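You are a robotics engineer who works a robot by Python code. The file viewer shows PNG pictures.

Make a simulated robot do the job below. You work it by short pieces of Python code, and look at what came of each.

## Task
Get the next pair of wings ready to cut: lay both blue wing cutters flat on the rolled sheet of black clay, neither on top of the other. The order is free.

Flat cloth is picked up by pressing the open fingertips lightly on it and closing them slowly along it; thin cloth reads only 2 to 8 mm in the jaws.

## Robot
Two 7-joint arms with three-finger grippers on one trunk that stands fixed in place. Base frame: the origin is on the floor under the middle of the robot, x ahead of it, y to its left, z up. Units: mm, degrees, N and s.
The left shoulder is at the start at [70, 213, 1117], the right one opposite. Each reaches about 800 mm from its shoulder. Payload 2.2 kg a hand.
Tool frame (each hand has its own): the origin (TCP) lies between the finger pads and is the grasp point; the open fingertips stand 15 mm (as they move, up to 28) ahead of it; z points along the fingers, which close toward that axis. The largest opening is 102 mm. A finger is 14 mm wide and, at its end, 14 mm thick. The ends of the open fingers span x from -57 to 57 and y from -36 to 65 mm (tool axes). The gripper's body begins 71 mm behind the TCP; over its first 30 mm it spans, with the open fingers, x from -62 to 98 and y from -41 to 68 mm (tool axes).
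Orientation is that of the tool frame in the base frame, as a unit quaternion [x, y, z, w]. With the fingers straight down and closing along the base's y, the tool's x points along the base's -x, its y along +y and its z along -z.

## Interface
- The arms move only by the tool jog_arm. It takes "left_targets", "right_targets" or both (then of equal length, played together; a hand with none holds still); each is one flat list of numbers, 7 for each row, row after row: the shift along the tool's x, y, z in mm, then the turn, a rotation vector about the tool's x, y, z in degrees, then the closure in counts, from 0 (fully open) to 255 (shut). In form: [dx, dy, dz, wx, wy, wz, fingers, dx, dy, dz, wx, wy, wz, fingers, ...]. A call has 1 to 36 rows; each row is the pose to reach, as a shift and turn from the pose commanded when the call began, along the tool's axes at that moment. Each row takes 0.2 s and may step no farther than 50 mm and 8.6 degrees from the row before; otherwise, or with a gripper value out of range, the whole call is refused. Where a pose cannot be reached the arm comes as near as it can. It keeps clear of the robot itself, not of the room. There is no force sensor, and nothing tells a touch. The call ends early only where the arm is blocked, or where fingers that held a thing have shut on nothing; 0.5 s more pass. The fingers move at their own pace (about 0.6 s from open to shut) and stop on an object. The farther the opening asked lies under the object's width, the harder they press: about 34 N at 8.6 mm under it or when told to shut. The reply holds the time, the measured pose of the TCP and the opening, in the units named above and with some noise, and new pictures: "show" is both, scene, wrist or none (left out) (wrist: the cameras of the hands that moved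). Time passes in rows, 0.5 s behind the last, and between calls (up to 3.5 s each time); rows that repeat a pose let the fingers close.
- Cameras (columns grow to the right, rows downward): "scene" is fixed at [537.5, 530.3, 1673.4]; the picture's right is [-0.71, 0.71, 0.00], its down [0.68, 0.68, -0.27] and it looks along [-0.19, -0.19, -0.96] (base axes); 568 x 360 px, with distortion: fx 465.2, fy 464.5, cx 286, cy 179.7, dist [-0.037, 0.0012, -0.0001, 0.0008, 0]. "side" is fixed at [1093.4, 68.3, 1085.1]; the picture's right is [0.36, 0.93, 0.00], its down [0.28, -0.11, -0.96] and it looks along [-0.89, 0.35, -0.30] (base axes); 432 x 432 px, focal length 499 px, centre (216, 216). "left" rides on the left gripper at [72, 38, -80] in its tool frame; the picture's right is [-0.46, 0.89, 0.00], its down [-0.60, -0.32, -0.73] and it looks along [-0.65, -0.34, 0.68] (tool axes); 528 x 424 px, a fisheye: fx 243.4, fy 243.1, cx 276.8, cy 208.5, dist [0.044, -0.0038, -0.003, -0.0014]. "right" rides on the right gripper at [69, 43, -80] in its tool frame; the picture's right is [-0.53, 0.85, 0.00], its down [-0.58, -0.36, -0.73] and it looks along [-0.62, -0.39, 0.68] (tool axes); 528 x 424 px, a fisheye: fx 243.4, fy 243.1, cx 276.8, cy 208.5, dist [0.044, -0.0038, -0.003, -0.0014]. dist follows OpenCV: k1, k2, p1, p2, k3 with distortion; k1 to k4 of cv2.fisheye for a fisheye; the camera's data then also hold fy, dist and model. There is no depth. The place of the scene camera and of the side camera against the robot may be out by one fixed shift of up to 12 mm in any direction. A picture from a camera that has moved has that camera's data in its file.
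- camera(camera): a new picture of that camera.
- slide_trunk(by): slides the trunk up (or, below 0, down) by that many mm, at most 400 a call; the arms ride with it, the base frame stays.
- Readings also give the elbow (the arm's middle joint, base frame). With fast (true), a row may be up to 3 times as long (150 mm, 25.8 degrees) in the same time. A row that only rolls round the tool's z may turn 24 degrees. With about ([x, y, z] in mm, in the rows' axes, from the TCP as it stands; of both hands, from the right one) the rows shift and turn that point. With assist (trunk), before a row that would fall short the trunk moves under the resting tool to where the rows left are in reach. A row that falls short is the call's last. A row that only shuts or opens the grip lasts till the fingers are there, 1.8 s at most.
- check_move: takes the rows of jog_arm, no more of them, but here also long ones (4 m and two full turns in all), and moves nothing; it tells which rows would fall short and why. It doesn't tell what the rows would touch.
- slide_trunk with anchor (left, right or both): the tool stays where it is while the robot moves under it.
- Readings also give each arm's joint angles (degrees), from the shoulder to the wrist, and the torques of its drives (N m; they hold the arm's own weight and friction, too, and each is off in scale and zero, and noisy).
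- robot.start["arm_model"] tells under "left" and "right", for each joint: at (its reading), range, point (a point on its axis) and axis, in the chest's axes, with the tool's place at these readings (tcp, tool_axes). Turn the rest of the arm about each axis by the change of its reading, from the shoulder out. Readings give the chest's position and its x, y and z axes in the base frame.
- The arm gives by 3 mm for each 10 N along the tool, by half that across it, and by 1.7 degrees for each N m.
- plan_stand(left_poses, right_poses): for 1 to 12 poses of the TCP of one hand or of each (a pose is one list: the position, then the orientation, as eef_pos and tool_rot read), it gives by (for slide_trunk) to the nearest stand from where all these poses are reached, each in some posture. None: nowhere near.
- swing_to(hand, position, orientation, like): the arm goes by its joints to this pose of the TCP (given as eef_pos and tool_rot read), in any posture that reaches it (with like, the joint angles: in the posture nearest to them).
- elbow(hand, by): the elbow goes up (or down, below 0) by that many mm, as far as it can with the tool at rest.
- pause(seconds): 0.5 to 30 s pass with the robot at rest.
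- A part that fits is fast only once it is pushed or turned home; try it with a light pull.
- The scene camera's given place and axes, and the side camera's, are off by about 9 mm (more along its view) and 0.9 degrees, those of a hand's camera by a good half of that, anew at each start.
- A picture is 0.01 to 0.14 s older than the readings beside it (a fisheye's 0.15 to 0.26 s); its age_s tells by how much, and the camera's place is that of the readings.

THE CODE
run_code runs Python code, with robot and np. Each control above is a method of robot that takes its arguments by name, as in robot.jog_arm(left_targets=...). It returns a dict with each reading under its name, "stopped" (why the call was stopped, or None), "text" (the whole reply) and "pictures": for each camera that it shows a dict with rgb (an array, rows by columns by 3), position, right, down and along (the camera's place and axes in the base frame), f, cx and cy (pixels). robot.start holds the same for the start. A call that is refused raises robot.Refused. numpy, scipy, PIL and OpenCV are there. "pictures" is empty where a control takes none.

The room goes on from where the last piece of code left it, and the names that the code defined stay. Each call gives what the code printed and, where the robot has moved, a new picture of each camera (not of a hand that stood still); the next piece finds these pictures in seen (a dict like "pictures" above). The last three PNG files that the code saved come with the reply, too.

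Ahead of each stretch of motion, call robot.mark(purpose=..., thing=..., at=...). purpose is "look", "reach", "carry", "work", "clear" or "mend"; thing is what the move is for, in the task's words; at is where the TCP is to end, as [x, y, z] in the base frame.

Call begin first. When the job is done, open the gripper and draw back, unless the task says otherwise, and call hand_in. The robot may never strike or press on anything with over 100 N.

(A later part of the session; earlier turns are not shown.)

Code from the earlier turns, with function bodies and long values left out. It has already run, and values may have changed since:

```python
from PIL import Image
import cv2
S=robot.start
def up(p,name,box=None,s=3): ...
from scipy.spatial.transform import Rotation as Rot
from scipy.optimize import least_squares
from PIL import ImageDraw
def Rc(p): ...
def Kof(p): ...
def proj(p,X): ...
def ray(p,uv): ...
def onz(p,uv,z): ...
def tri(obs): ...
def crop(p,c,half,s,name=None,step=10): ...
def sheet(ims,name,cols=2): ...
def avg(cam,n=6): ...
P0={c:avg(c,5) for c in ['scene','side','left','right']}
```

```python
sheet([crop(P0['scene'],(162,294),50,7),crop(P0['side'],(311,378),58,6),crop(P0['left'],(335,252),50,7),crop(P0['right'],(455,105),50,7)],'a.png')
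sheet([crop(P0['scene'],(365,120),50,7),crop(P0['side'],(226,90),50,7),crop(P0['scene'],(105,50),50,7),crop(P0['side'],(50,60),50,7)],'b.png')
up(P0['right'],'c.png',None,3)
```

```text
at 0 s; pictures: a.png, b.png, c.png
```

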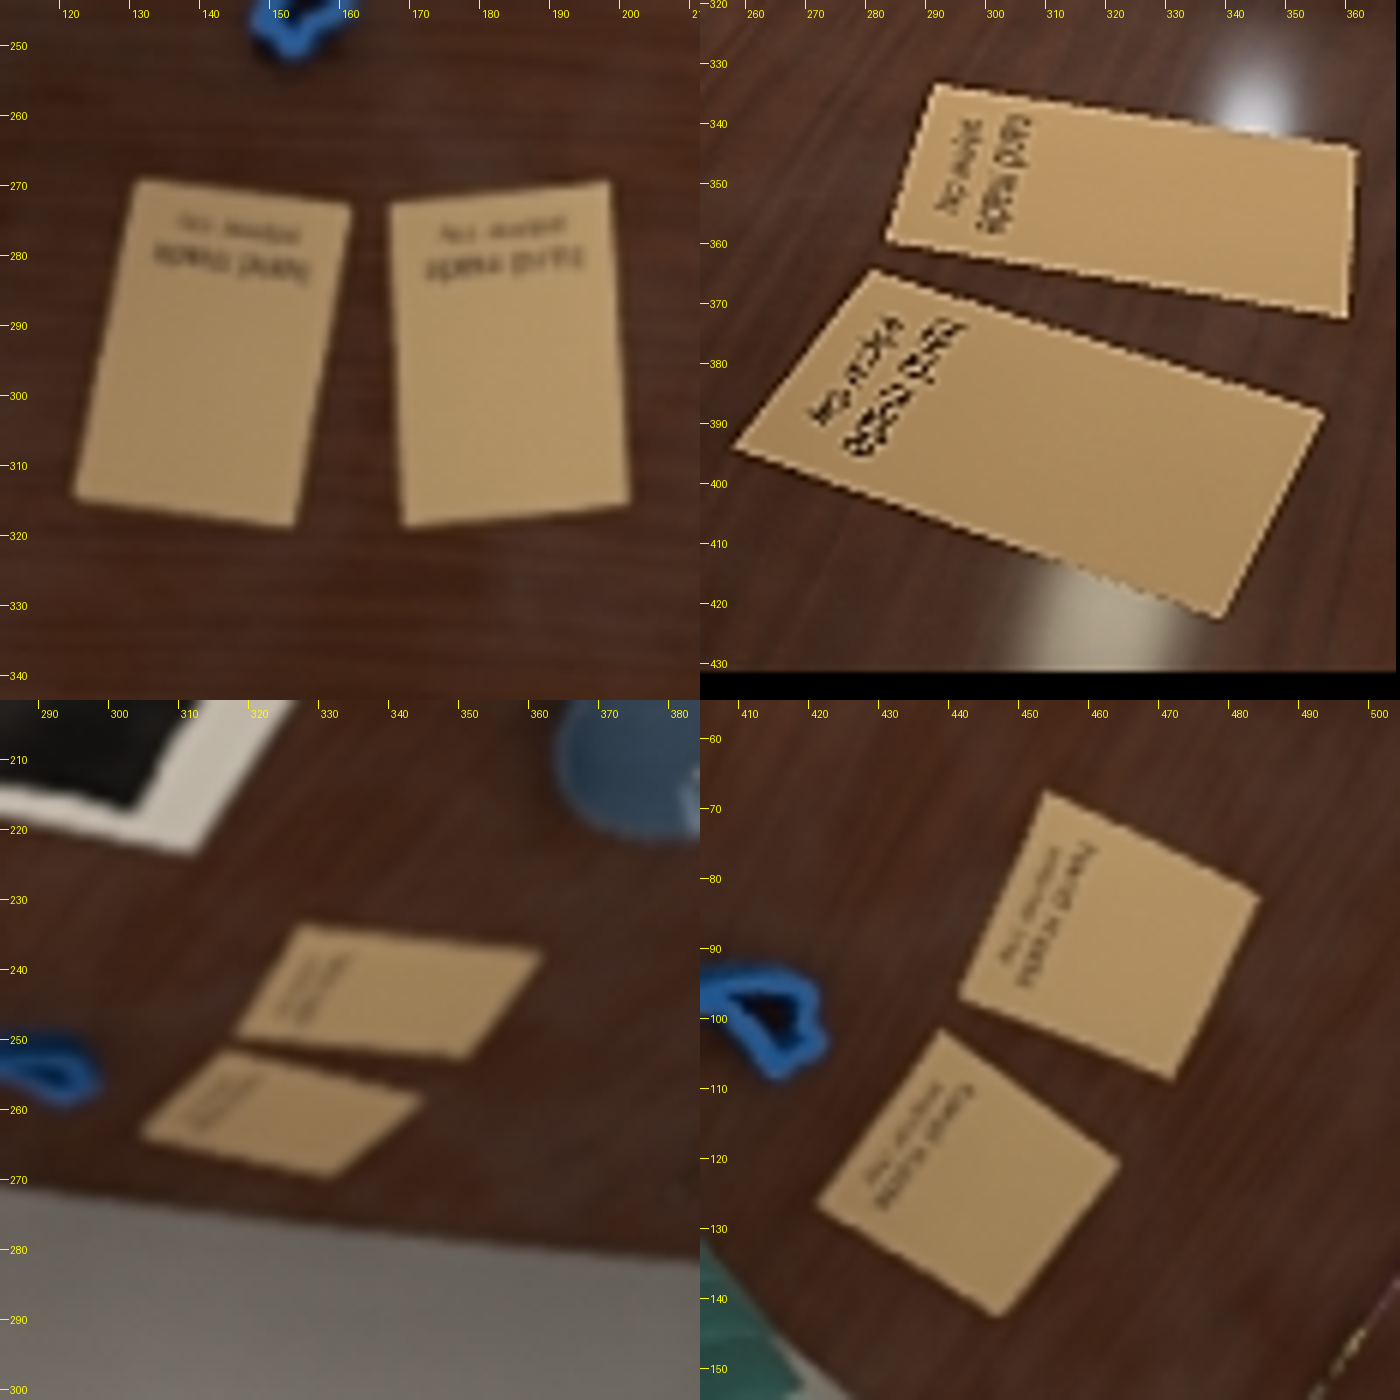

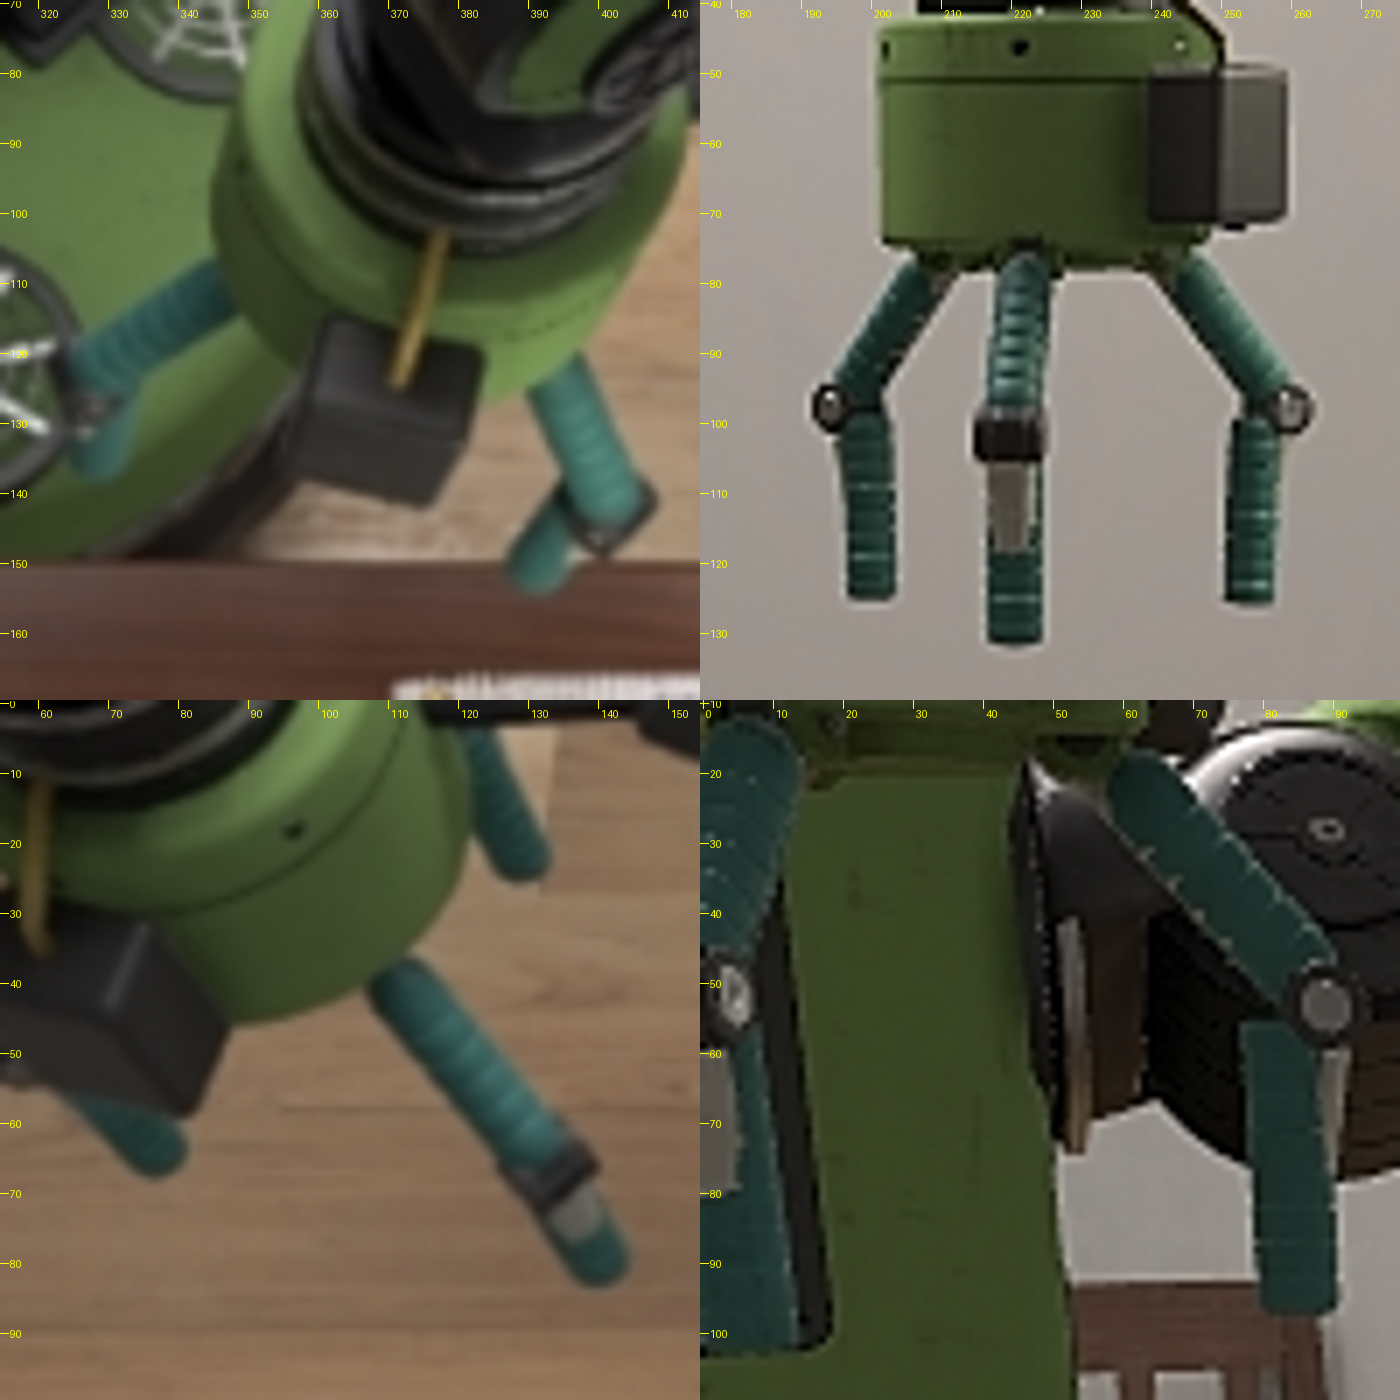

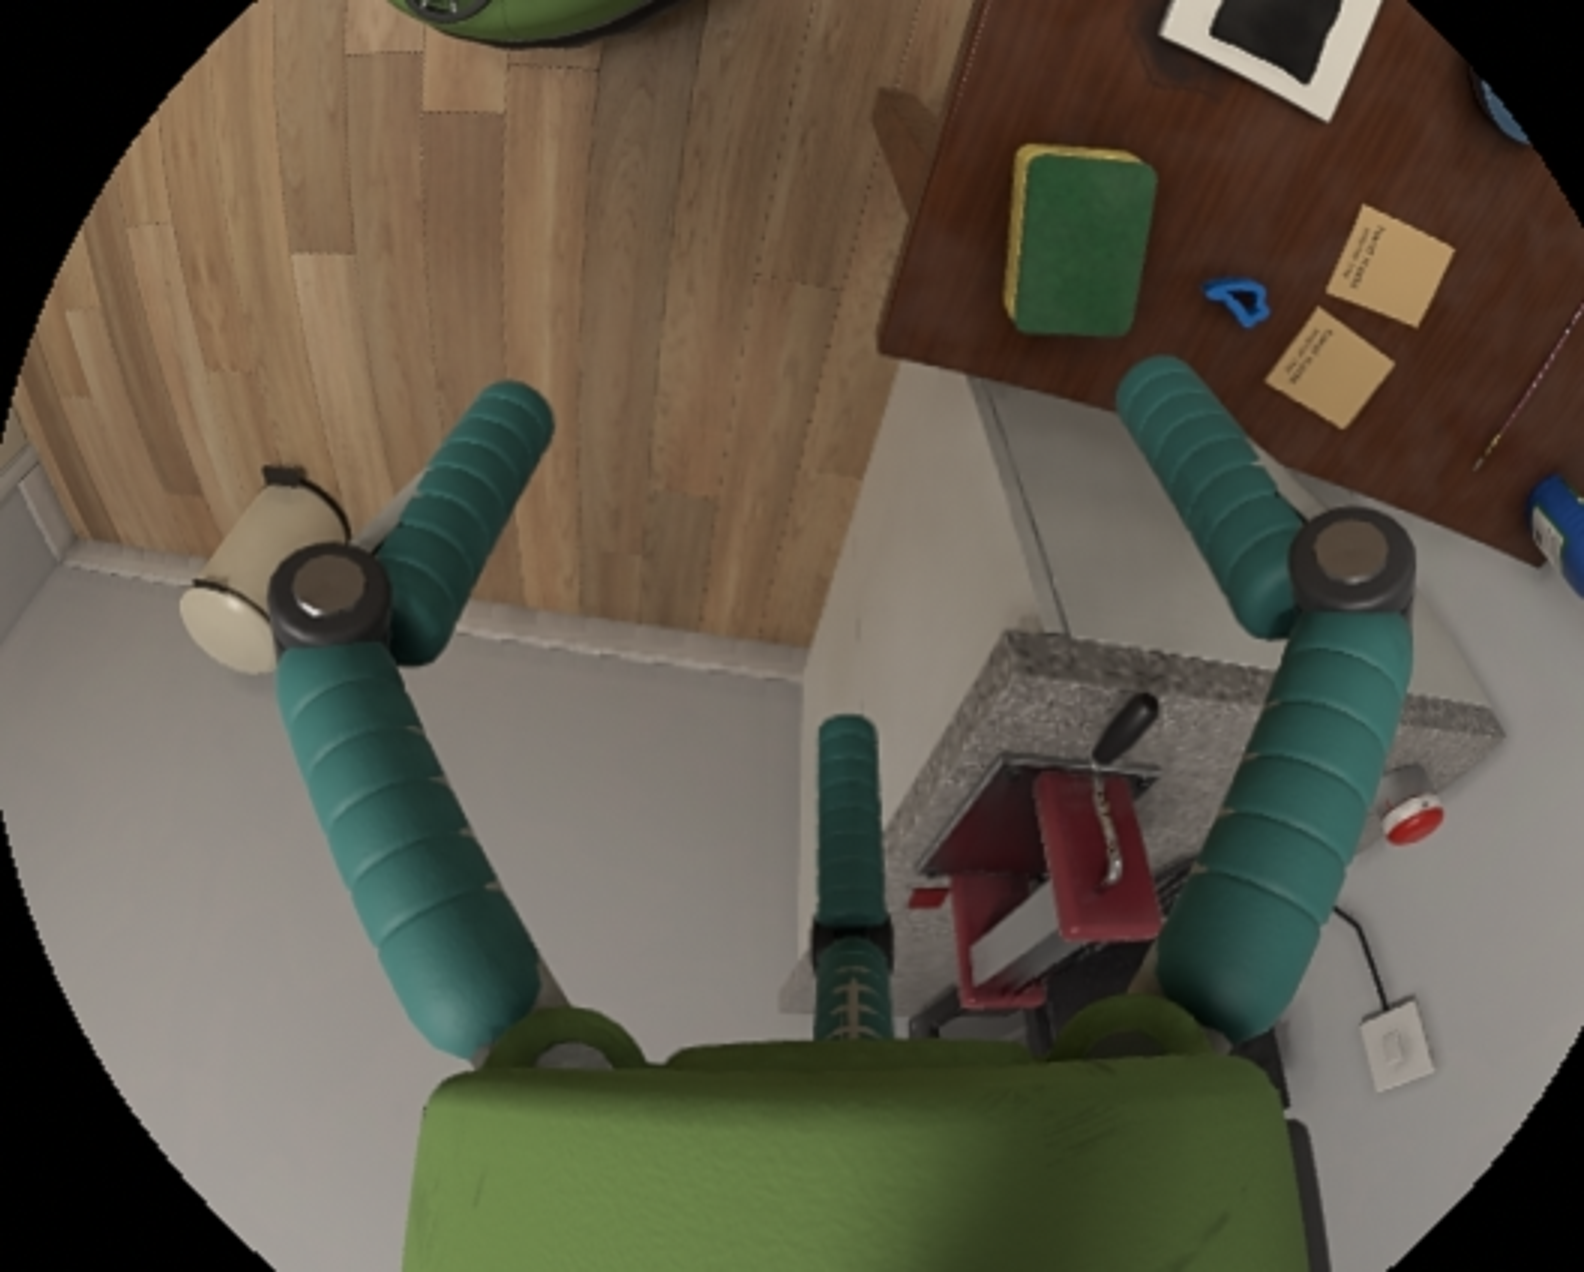

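```python
def px(c,half,s,X,Y,ox=0,oy=0):
    return np.array([int(c[0]-half)+(X-ox)/s-.5,int(c[1]-half)+(Y-oy)/s-.5])
views={}  # name -> (cam, pic, tcp pos, tcp rot)
def addview(n,cam,p,st=None):
    if cam in('left','right'):
        views[n]=(cam,p,np.array(st[cam+'_eef_pos'],float),Rot.from_quat(st[cam+'_tool_rot']).as_matrix())
    else: views[n]=(cam,p,None,None)
for c in P0: addview(c+'0',c,P0[c],S)
OBS=[]
def ob(v,names,c,half,s,pts,o=(0,0)):
    for n,q in zip(names,pts):
        if q is not None: OBS.append((v,n,px(c,half,s,q[0],q[1],*o)))
T=['t1','t2','t3','t4'];C=['c1','c2','c3','c4']  # scene: TL,TR,BR,BL
ob('scene0',T+C,(244,216),50,7,[(165,161),(549,162),(544,547),(149,546),(203,238),(500,241),(495,455),(198,460)])
ob('side0',T+C,(236,291),50,7,[(722,397),(929,202),(1385,279),(1231,492),(844,387),(1001,232),(1263,280),(1143,442)],(700,0))
ob('left0',T+C,(298,196),50,7,[(76,1170),(201,851),(628,966),(453,1248),(174,1161),(281,928),(516,989),(394,1205)],(0,700))
ob('right0',T+C,(425,50),50,7,[(779,781),None,None,(1177,989),(897,780),None,None,(1130,900)],(700,700))
A=['a1','a2','a3','a4','b1','b2','b3','b4']
ob('scene0',A,(162,294),50,7,[(136,179),(352,205),(295,528),(73,497),(389,204),(610,180),(630,504),(403,528)])
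ob('side0',A,(311,378),58,6,[(732,447),(873,268),(1326,412),(1222,620),(885,240),(934,82),(1357,148),(1348,319)],(700,0))
ob('left0',A,(335,252),50,7,[(138,1136),(224,1049),(426,1098),(331,1179),(233,1037),(300,924),(544,951),(468,1060)],(0,700))
ob('right0',A,(455,105),50,7,[(815,1206),(941,1028),(1122,1162),(1000,1319),(958,997),(1045,789),(1262,897),(1172,1082)],(700,700))
KN={}
def tips(st,h):
    R=Rot.from_quat(st[h+'_tool_rot']).as_matrix(); r=st[h+'_grip_width']/2+7
    return [np.array(st[h+'_eef_pos'])+R@np.array([r*np.cos(a),r*np.sin(a),15.5]) for a in np.radians([90,210,330])]
for h in['left','right']:
    for c in ['scene','side',h]: print(h,c,proj(P0[c],tips(S,h)).round(1).tolist())
    for i,t in enumerate(tips(S,h)): KN[h+str(i)]=t
for n in T+C+A:
    X,e=tri([(views[v][1],uv) for v,m,uv in OBS if m==n]); print(n,X.round(1),[x.tolist() for x in e])
```

```text
left scene [[381.2, 159.4], [320.8, 144.2], [362.4, 104.2]]
left side [[258.8, 126.6], [225.9, 132.2], [205.5, 125.5]]
left left [[385.2, 140.0], [275.0, 244.0], [174.4, 132.4]]
right scene [[133.5, 90.4], [72.8, 75.4], [123.0, 34.7]]
right side [[88.2, 96.5], [10.3, 101.5], [10.6, 95.7]]
right right [[382.0, 134.4], [281.1, 244.5], [172.2, 141.4]]
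t1 [477.1 267.5 765.6] [[-2.3, 3.1], [-0.3, -1.2], [-0.8, 0.3], [-1.7, -4.0]]
t2 [395.6 346.  764.5] [[-0.9, 2.0], [0.2, -1.6], [-2.2, -1.5]]
t3 [473.3 422.7 764.7] [[-0.9, 1.1], [-0.2, -1.4], [-0.7, -1.3]]
t4 [554.3 344.6 766.2] [[-2.2, 2.1], [-0.3, -0.6], [-0.7, 0.3], [-0.3, -3.4]]
c1 [485.2 292.  766.9] [[-2.4, 3.1], [0.4, -1.1], [-1.2, 0.6], [-1.8, -4.4]]
c2 [422.1 353.  766.8] [[-1.0, 1.9], [0.2, -1.7], [-2.0, -1.6]]
c3 [465.8 395.7 766.3] [[-0.9, 1.7], [-0.6, -1.7], [-1.0, -1.5]]
c4 [529.1 337.5 766.8] [[-2.3, 2.8], [-0.5, -1.1], [-0.6, 0.5], [-1.2, -3.9]]
a1 [702.4 266.1 759.8] [[-1.0, 2.1], [-1.5, -1.1], [-0.6, 0.3], [-0.2, -1.7]]
a2 [664.6 313.7 759.4] [[-1.2, 2.2], [-1.6, -0.6], [-0.5, 0.6], [-0.2, -2.2]]
a3 [732.1 366.7 759. ] [[-1.3, 1.6], [-1.4, -0.2], [-0.5, 0.3], [0.4, -1.7]]
a4 [769.7 318.6 759.8] [[-1.1, 1.8], [-2.0, -0.8], [-0.6, 0.1], [0.4, -1.2]]
b1 [657.4 320.1 760. ] [[-1.6, 2.0], [-1.6, -0.9], [-0.2, 0.3], [-0.2, -2.3]]
b2 [610.  358.5 759.3] [[-1.7, 2.2], [-0.9, -0.4], [-0.7, 0.7], [-0.1, -3.1]]
b3 [664.2 425.1 758.9] [[-2.0, 1.6], [-0.7, 0.2], [-0.5, 0.6], [0.4, -2.8]]
b4 [711.7 386.8 759.9] [[-1.8, 1.6], [-1.0, -0.4], [-0.7, 0.1], [0.7, -1.9]]
at 0 s; pictures: none, as the robot has not moved
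```

```python
from scipy.ndimage import map_coordinates, gaussian_filter
ob('side0',['left0','left1','left2'],(226,90),50,7,[(1249,602),(1014,643),(872,599)],(700,0))
ob('side0',['right0'],(50,60),50,7,[(1299,1314)],(700,700))
ob('scene0',['left0','left1'],(365,120),50,7,[(538,566),(99,451)])
ob('scene0',['right0','right1','right2'],(105,50),50,7,[(599,1257),(157,1147),(521,853)],(0,700))
def teal_edges(p,boxes):
    f=p['rgb'].astype(float); t=(f[...,1]+f[...,2])/2-f[...,0]
    t=cv2.resize(t.astype(np.float32),None,fx=4,fy=4,interpolation=cv2.INTER_CUBIC)
    out=[]
    for (x0,y0,x1,y1) in boxes:
        sub=t[y0*4:y1*4,x0*4:x1*4]
        fg=np.median(sub[sub>15]); bg=np.median(sub[sub<10]); m=(t>(fg+bg)/2).astype(np.uint8)
        m=m&cv2.dilate((t>20).astype(np.uint8),np.ones((13,13),np.uint8))
        cs,_=cv2.findContours(m,cv2.RETR_LIST,cv2.CHAIN_APPROX_NONE)
        q=(np.vstack([c[:,0] for c in cs if len(c)>400])+.5)/4-.5
        q=q[(q[:,0]>x0)&(q[:,0]<x1)&(q[:,1]>y0)&(q[:,1]<y1)]
        out.append(q[::12])
    return out
FE={'left':teal_edges(P0['left'],[(365,108,425,150),(250,228,281,292),(115,100,180,143)]),
    'right':teal_edges(P0['right'],[(365,112,425,153),(268,232,300,292),(135,120,190,160)])}
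def draw(p,ptsets,name,s=3,box=None,r=1.5):
    im=Image.fromarray(p['rgb']); x0=y0=0
    if box: im=im.crop(box); x0,y0=box[:2]
    im=im.resize((im.width*s,im.height*s),Image.BICUBIC); d=ImageDraw.Draw(im)
    for pts,col in zip(ptsets,['red','yellow','lime','cyan','magenta','white']*3):
        for u,v in pts:
            X,Y=(u-x0+.5)*s,(v-y0+.5)*s; d.ellipse([X-r,Y-r,X+r,Y+r],fill=col)
    if name: im.save(name)
    return im
sheet([draw(P0[h],FE[h],None,4,(100,90,440,300)) for h in FE],'a.png',1)
CAMS=['scene','side','left','right']
def corr(cam,p,cal):
    d=cal[cam]; R=Rc(p); q=dict(p)
    q['position']=p['position']+R.T@d[:3]; R2=Rot.from_rotvec(np.radians(d[3:])).as_matrix()@R
    q['right'],q['down'],q['along']=R2; return q
def fing_res(v,cal,FEs,width,zt=15.3,rad=7.,rr=2.):
    cam,p,tp,tR=views[v]; q=corr(cam,p,cal); o=tR.T@(q['position']-tp); res=[]
    for a,pts in zip(np.radians([90,210,330]),FEs):
        c=(width/2+7)*np.array([np.cos(a),np.sin(a)]); d=ray(q,pts)@tR
        ts=np.linspace(60,200,561); X=o+d[:,None,:]*ts[None,:,None]
        a1=np.linalg.norm(X[...,:2]-c,axis=2)-(rad-rr); a2=X[...,2]-(zt-rr)
        sd=np.hypot(np.maximum(a1,0),np.maximum(a2,0))+np.minimum(np.maximum(a1,a2),0)-rr
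        res.append(sd.min(1))
    return np.concatenate(res)
GROUP={**{n:'table' for n in A},**{n:'tile' for n in T},**{n:'clay' for n in C}}
def BA(verbose=True):
    global cal,PT,ZZ,VD
    names=sorted({n for v,n,uv in OBS if n not in KN}); gs=sorted(set(GROUP.values()))
    hv=[v for v in views if views[v][0] in('left','right')]
    x0=np.r_[np.zeros(24),np.concatenate([tri([(views[v][1],uv) for v,m,uv in OBS if m==n])[0] for n in names]),[760]*len(gs),np.zeros(6*len(hv)),15.3,7,100]
    def un(x):
        k=24+3*len(names)
        return {c:x[6*i:6*i+6] for i,c in enumerate(CAMS)},{n:x[24+3*i:27+3*i] for i,n in enumerate(names)},dict(zip(gs,x[k:k+len(gs)])),{v:x[k+len(gs)+6*i:k+len(gs)+6*i+6] for i,v in enumerate(hv)},x[-3:]
    def f(x,rep=False):
        cal,PT,ZZ,VD,fp=un(x); r=[]
        Q={v:corr(views[v][0],views[v][1],cal) for v in views}
        for v in hv: Q[v]=corr(v,Q[v],VD); r.append(VD[v]/[.5,.5,.5,.1,.1,.1])
        for v in views:
            o=[(n,uv) for w,n,uv in OBS if w==v]
            if not o: continue
            e=proj(Q[v],[KN[n] if n in KN else PT[n] for n,uv in o])-np.array([uv for n,uv in o])
            r.append((e/np.array([.9 if n in KN else .35 for n,uv in o])[:,None]).ravel())
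            if rep: print(v,'rms',np.sqrt((e**2).mean()).round(2),'max',np.abs(e).max().round(2),o[np.abs(e).max(1).argmax()][0])
        for n in names:
            if n in GROUP: r.append([(PT[n][2]-ZZ[GROUP[n]])/.2])
        for c in CAMS: r.append(cal[c]/([8,8,10,.6,.6,.6] if c in('scene','side') else [3,3,4,.35,.35,.35]))
        for h in FE:
            e=fing_res(h+'0',cal,FE[h],fp[2],fp[0],fp[1]); r.append(e/.7)
            if rep: print(h,'finger rms',e.std().round(2))
        r.append([(fp[0]-15)/.4,(fp[1]-7)/.5,(fp[2]-100)/1.])
        return np.concatenate(r)
    s=least_squares(f,x0,loss='soft_l1',x_scale='jac',max_nfev=40); cal,PT,ZZ,VD,fp=un(s.x); f(s.x,True)
    sd=un(np.sqrt(np.diag(np.linalg.inv(s.jac.T@s.jac))))
    print({c:v.round(2).tolist() for c,v in cal.items()}); print(ZZ,sd[2],fp)
    if verbose: print({n:v.round(1).tolist() for n,v in PT.items()})
BA()
```

```text
scene0 rms 0.31 max 0.88 left0
side0 rms 0.3 max 1.03 right0
left0 rms 0.25 max 0.49 b4
right0 rms 0.12 max 0.33 t1
left finger rms 0.52
right finger rms 1.38
{'scene': [-12.21, 7.77, 10.48, 0.54, -0.0, 0.18], 'side': [2.12, 4.04, -12.18, -0.01, -0.37, -0.3], 'left': [3.71, 5.2, 7.32, -0.14, -0.29, -0.0], 'right': [-0.62, 2.29, 1.75, 0.04, -0.26, -0.18]}
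{'clay': np.float64(763.5418141272463), 'table': np.float64(755.9772447115199), 'tile': np.float64(762.0745210887596)} {'clay': np.float64(1.371624400426158), 'table': np.float64(1.6726020092542597), 'tile': np.float64(1.368510030862839)} [ 14.8597857    6.33331694 100.08238975]
{'a1': [714.5, 268.4, 756.0], 'a2': [676.6, 316.5, 756.0], 'a3': [744.4, 369.6, 755.9], 'a4': [782.2, 321.2, 756.0], 'b1': [669.5, 323.1, 756.0], 'b2': [621.8, 361.4, 756.0], 'b3': [676.2, 428.3, 756.0], 'b4': [723.8, 390.0, 756.0], 'c1': [496.4, 294.4, 763.5], 'c2': [437.3, 354.5, 763.6], 'c3': [481.1, 397.3, 763.5], 'c4': [540.6, 340.2, 763.5], 't1': [488.2, 269.8, 762.1], 't2': [410.8, 347.6, 762.0], 't3': [488.4, 424.3, 762.0], 't4': [565.7, 347.4, 762.2]}
at 0 s; pictures: a.png
```

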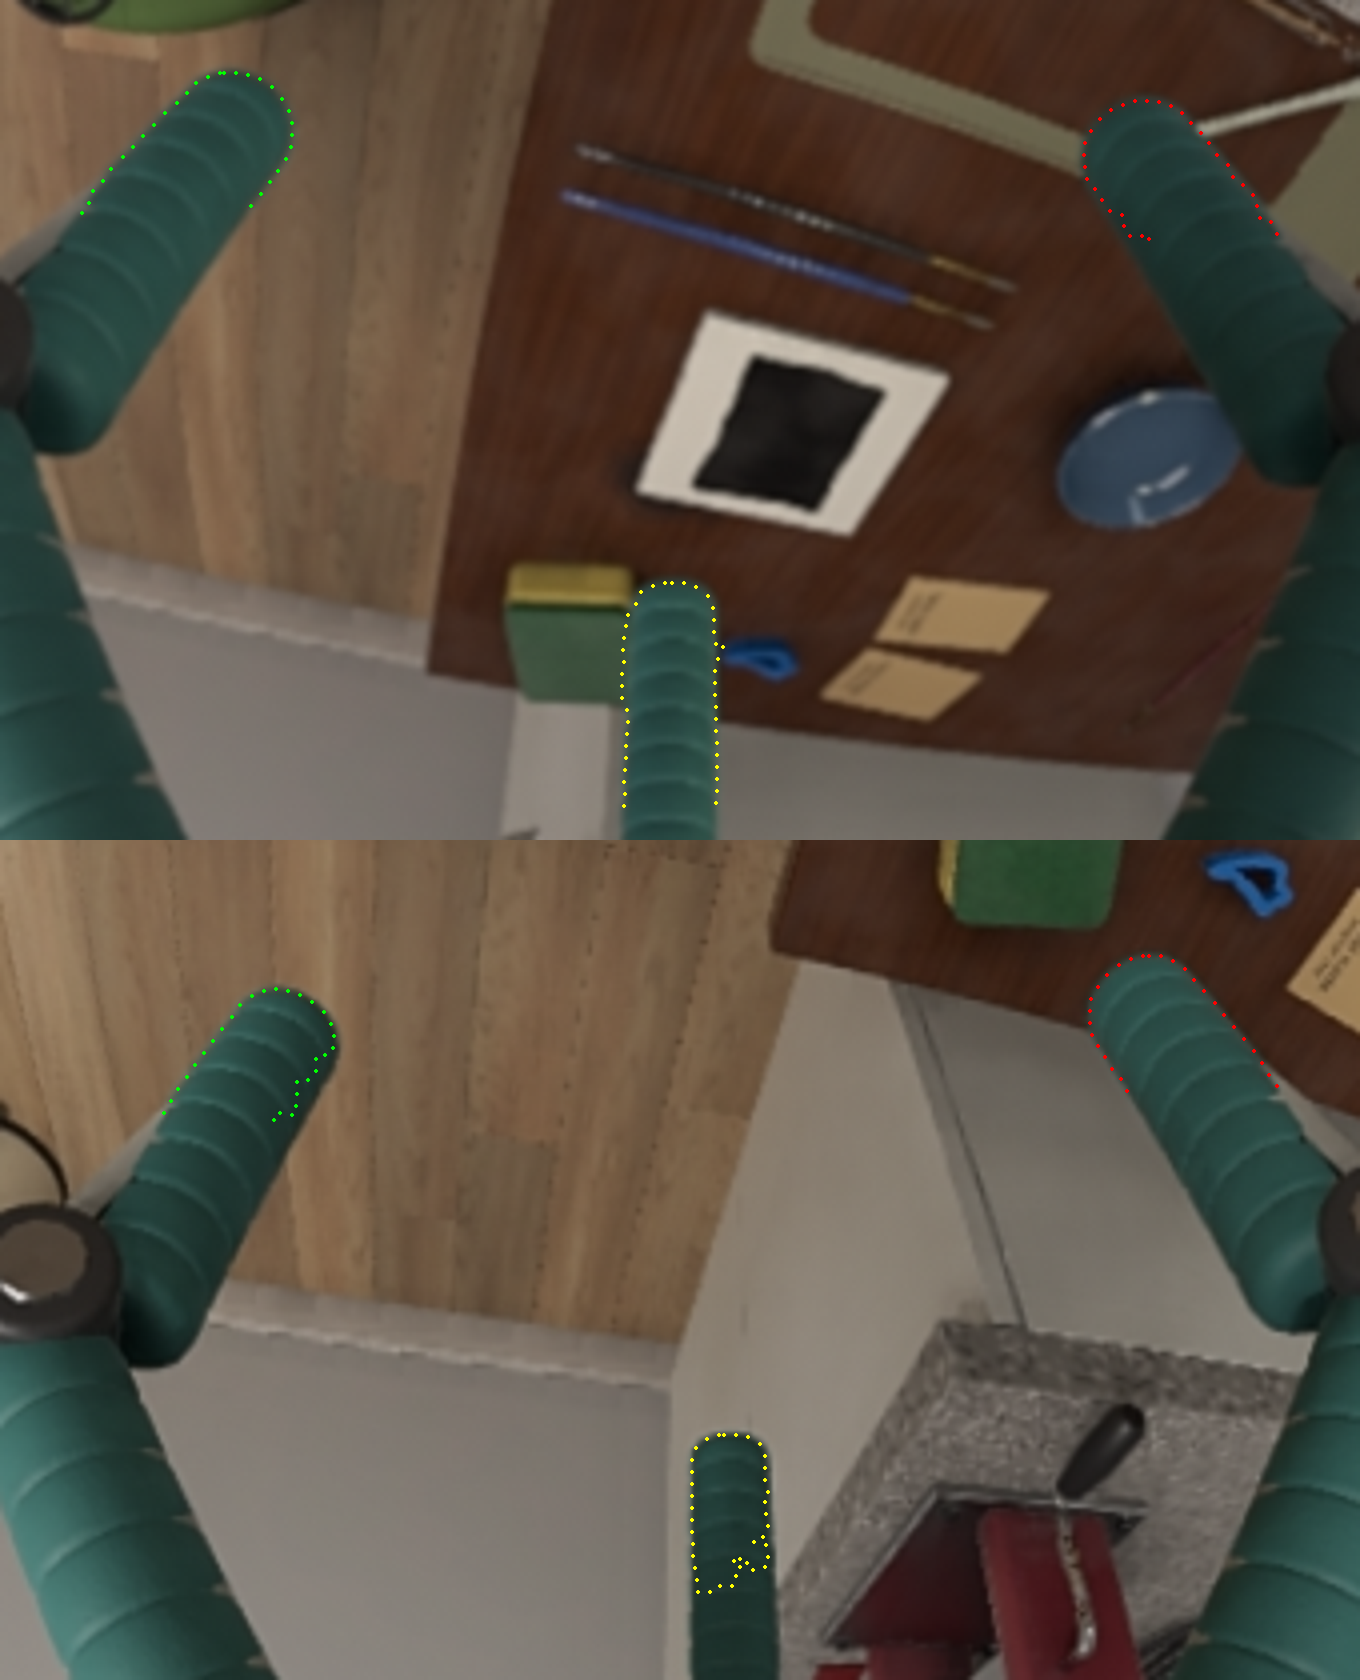

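```python
def cyl_sil(v,cal,width,zt=15.,rad=6.7,rr=2.,zlo=-10):
    cam,p,tp,tR=views[v]; q=corr(cam,p,cal); out=[]
    for a in np.radians([90,210,330]):
        c=(width/2+7)*np.array([np.cos(a),np.sin(a)]); X=[]
        for z,r in [(zlo,rad)]+[(zt-rr+rr*np.sin(t),rad-rr+rr*np.cos(t)) for t in np.linspace(0,np.pi/2,5)]:
            X+=[[c[0]+r*np.cos(t),c[1]+r*np.sin(t),z] for t in np.linspace(0,2*np.pi,60)]
        uv=proj(q,np.array(X)@tR.T+tp); H=cv2.convexHull(uv.astype(np.float32))[:,0]; H=np.vstack([H,H[:1]])
        L=np.r_[0,np.cumsum(np.linalg.norm(np.diff(H,axis=0),axis=1))]; t=np.arange(0,L[-1],3)
        Q=np.c_[np.interp(t,L,H[:,0]),np.interp(t,L,H[:,1])]
        tg=np.roll(Q,-1,0)-np.roll(Q,1,0); n=np.c_[tg[:,1],-tg[:,0]]; n/=np.linalg.norm(n,axis=1)[:,None]
        n*=np.sign(((Q-Q.mean(0))*n).sum(1))[:,None]
        b,tt=uv[:60].mean(0),uv[-60:].mean(0); keep=(Q-b)@(tt-b)>0
        out.append((Q[keep],n[keep]))
    return out
def snap(p,Q,n,w=3.5):
    f=gaussian_filter(p['rgb'].astype(float),(.6,.6,0)); s=np.arange(-w,w+.01,.1)
    X=Q[:,None]+n[:,None]*s[None,:,None]
    I=np.stack([map_coordinates(f[...,k],[X[...,1],X[...,0]],order=3) for k in range(3)],-1)
    g=np.linalg.norm(np.gradient(I,axis=1),axis=2); i=g.argmax(1); ok=(i>2)&(i<len(s)-3)
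    return (Q+n*s[i][:,None])[ok]
for h in FE: FE[h]=[snap(P0[h],Q,n) for Q,n in cyl_sil(h+'0',cal,100)]
BA()
sheet([draw(P0[h],FE[h]+[np.vstack([q for q,n in cyl_sil(h+'0',cal,100)])],None,4,(100,90,440,300)) for h in FE],'a.png',1)
def V(v):
    q=corr(views[v][0],views[v][1],cal)
    return corr(v,q,VD) if v in VD else q
def ortho(p,c,half,z,s=4,step=10,grid=True):
    # picture: right = -y, up = +x
    n=int(2*half*s); g=(np.arange(n)+.5)/s-half; YY,XX=np.meshgrid(c[1]-g,c[0]-g)
    uv=proj(p,np.c_[XX.ravel(),YY.ravel(),np.full(n*n,z)]).astype(np.float32)
    im=Image.fromarray(cv2.remap(p['rgb'],uv[:,0].reshape(n,n),uv[:,1].reshape(n,n),cv2.INTER_CUBIC)); d=ImageDraw.Draw(im)
    xs=range(int(np.ceil((c[0]-half)/step)*step),int(c[0]+half),step); ys=range(int(np.ceil((c[1]-half)/step)*step),int(c[1]+half),step)
    for x in xs: d.text((2,(c[0]+half-x)*s-5),'x%d'%x,fill='yellow')
    for y in ys: d.text(((c[1]+half-y)*s-10,2),'y%d'%y,fill='yellow')
    if grid:
        for x in xs:
            for y in ys:
                X,Y=(c[1]+half-y)*s,(c[0]+half-x)*s; d.ellipse([X-1,Y-1,X+1,Y+1],fill='red')
    return im
sc,si,le,ri=[V(k+'0') for k in CAMS]
print('A tip',tri([(sc,(154.1,229.5)),(si,(207.5,347.6)),(ri,(403,97.6))]))
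print('A c',tri([(sc,(149,246.7)),(si,(232.6,357.5)),(ri,(415.5,107))]))
print('A d',tri([(sc,(153.3,250.2)),(si,(240.6,354.2)),(ri,(420.7,103.7))]))
print('B tip',tri([(sc,(433.2,305)),(si,(383,225)),(le,(497,61.4))]))
print('B c',tri([(sc,(419.8,291.5)),(si,(368.5,226.5)),(le,(480.5,64))]))
print('lid',tri([(sc,(460,282)),(si,(364,216))]))
print('jar',tri([(sc,(477,301)),(si,(384,204))]))
ortho(sc,(380,650),350,762,2,50).save('b.png')
sheet([crop(si,(372,30),60,6),crop(si,(372,220),60,6),crop(sc,(468,250),72,5),crop(le,(468,190),60,6)],'c.png')
```

```text
scene0 rms 0.32 max 1.1 right2
side0 rms 0.27 max 0.79 right0
left0 rms 0.26 max 0.55 b4
right0 rms 0.12 max 0.35 t1
left finger rms 0.3
right finger rms 0.19
{'scene': [-13.46, 8.91, 10.32, 0.45, -0.08, 0.09], 'side': [0.78, 2.75, -10.96, 0.04, -0.47, -0.29], 'left': [3.89, 4.85, 6.88, -0.02, -0.2, -0.13], 'right': [-1.26, 2.06, 0.91, 0.06, -0.25, -0.31]}
{'clay': np.float64(764.2538987661101), 'table': np.float64(757.0213028508156), 'tile': np.float64(762.7765843294994)} {'clay': np.float64(1.324720873652272), 'table': np.float64(1.6160521925981672), 'tile': np.float64(1.326467643433378)} [ 14.94025954   6.74687738 100.4212116 ]
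{'a1': [713.9, 268.0, 757.0], 'a2': [676.2, 316.1, 757.0], 'a3': [743.9, 369.0, 756.9], 'a4': [781.5, 320.7, 757.0], 'b1': [669.0, 322.7, 757.1], 'b2': [621.5, 361.0, 757.0], 'b3': [675.9, 427.8, 757.0], 'b4': [723.4, 389.4, 757.1], 'c1': [496.1, 294.3, 764.3], 'c2': [437.1, 354.4, 764.3], 'c3': [480.9, 397.1, 764.2], 'c4': [540.3, 340.0, 764.2], 't1': [487.9, 269.7, 762.8], 't2': [410.6, 347.6, 762.7], 't3': [488.3, 424.0, 762.7], 't4': [565.5, 347.1, 762.9]}
A tip (array([630.83894434, 244.7673956 , 769.04920492]), [array([-0.3, -0.3]), array([0.6, 0.1]), array([-0. , -0.2])])
A c (array([659.55099557, 263.17732898, 768.37902107]), [array([-0.1, -0.3]), array([0. , 0.3]), array([ 0.3, -0. ])])
A d (array([657.6247885 , 274.19637679, 768.7101617 ]), [array([ 0.1, -0.4]), array([0.3, 0.4]), array([0.2, 0.2])])
B tip (array([359.41470226, 718.78634238, 776.68847207]), [array([-0.3,  0.5]), array([-0.3, -0.2]), array([ 0. , -0.4])])
B c (array([357.4921734 , 685.48090648, 776.83623958]), [array([0.2, 0.2]), array([-0.2, -0. ]), array([-0.2,  0.1])])
lid (array([290.14484296, 727.88177221, 773.93473538]), [array([-0., -0.]), array([0., 0.])])
jar (array([302.18110328, 766.25649084, 799.23749206]), [array([0. , 0.3]), array([-0.2, -0. ])])
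at 0 s; pictures: a.png, b.png, c.png
```

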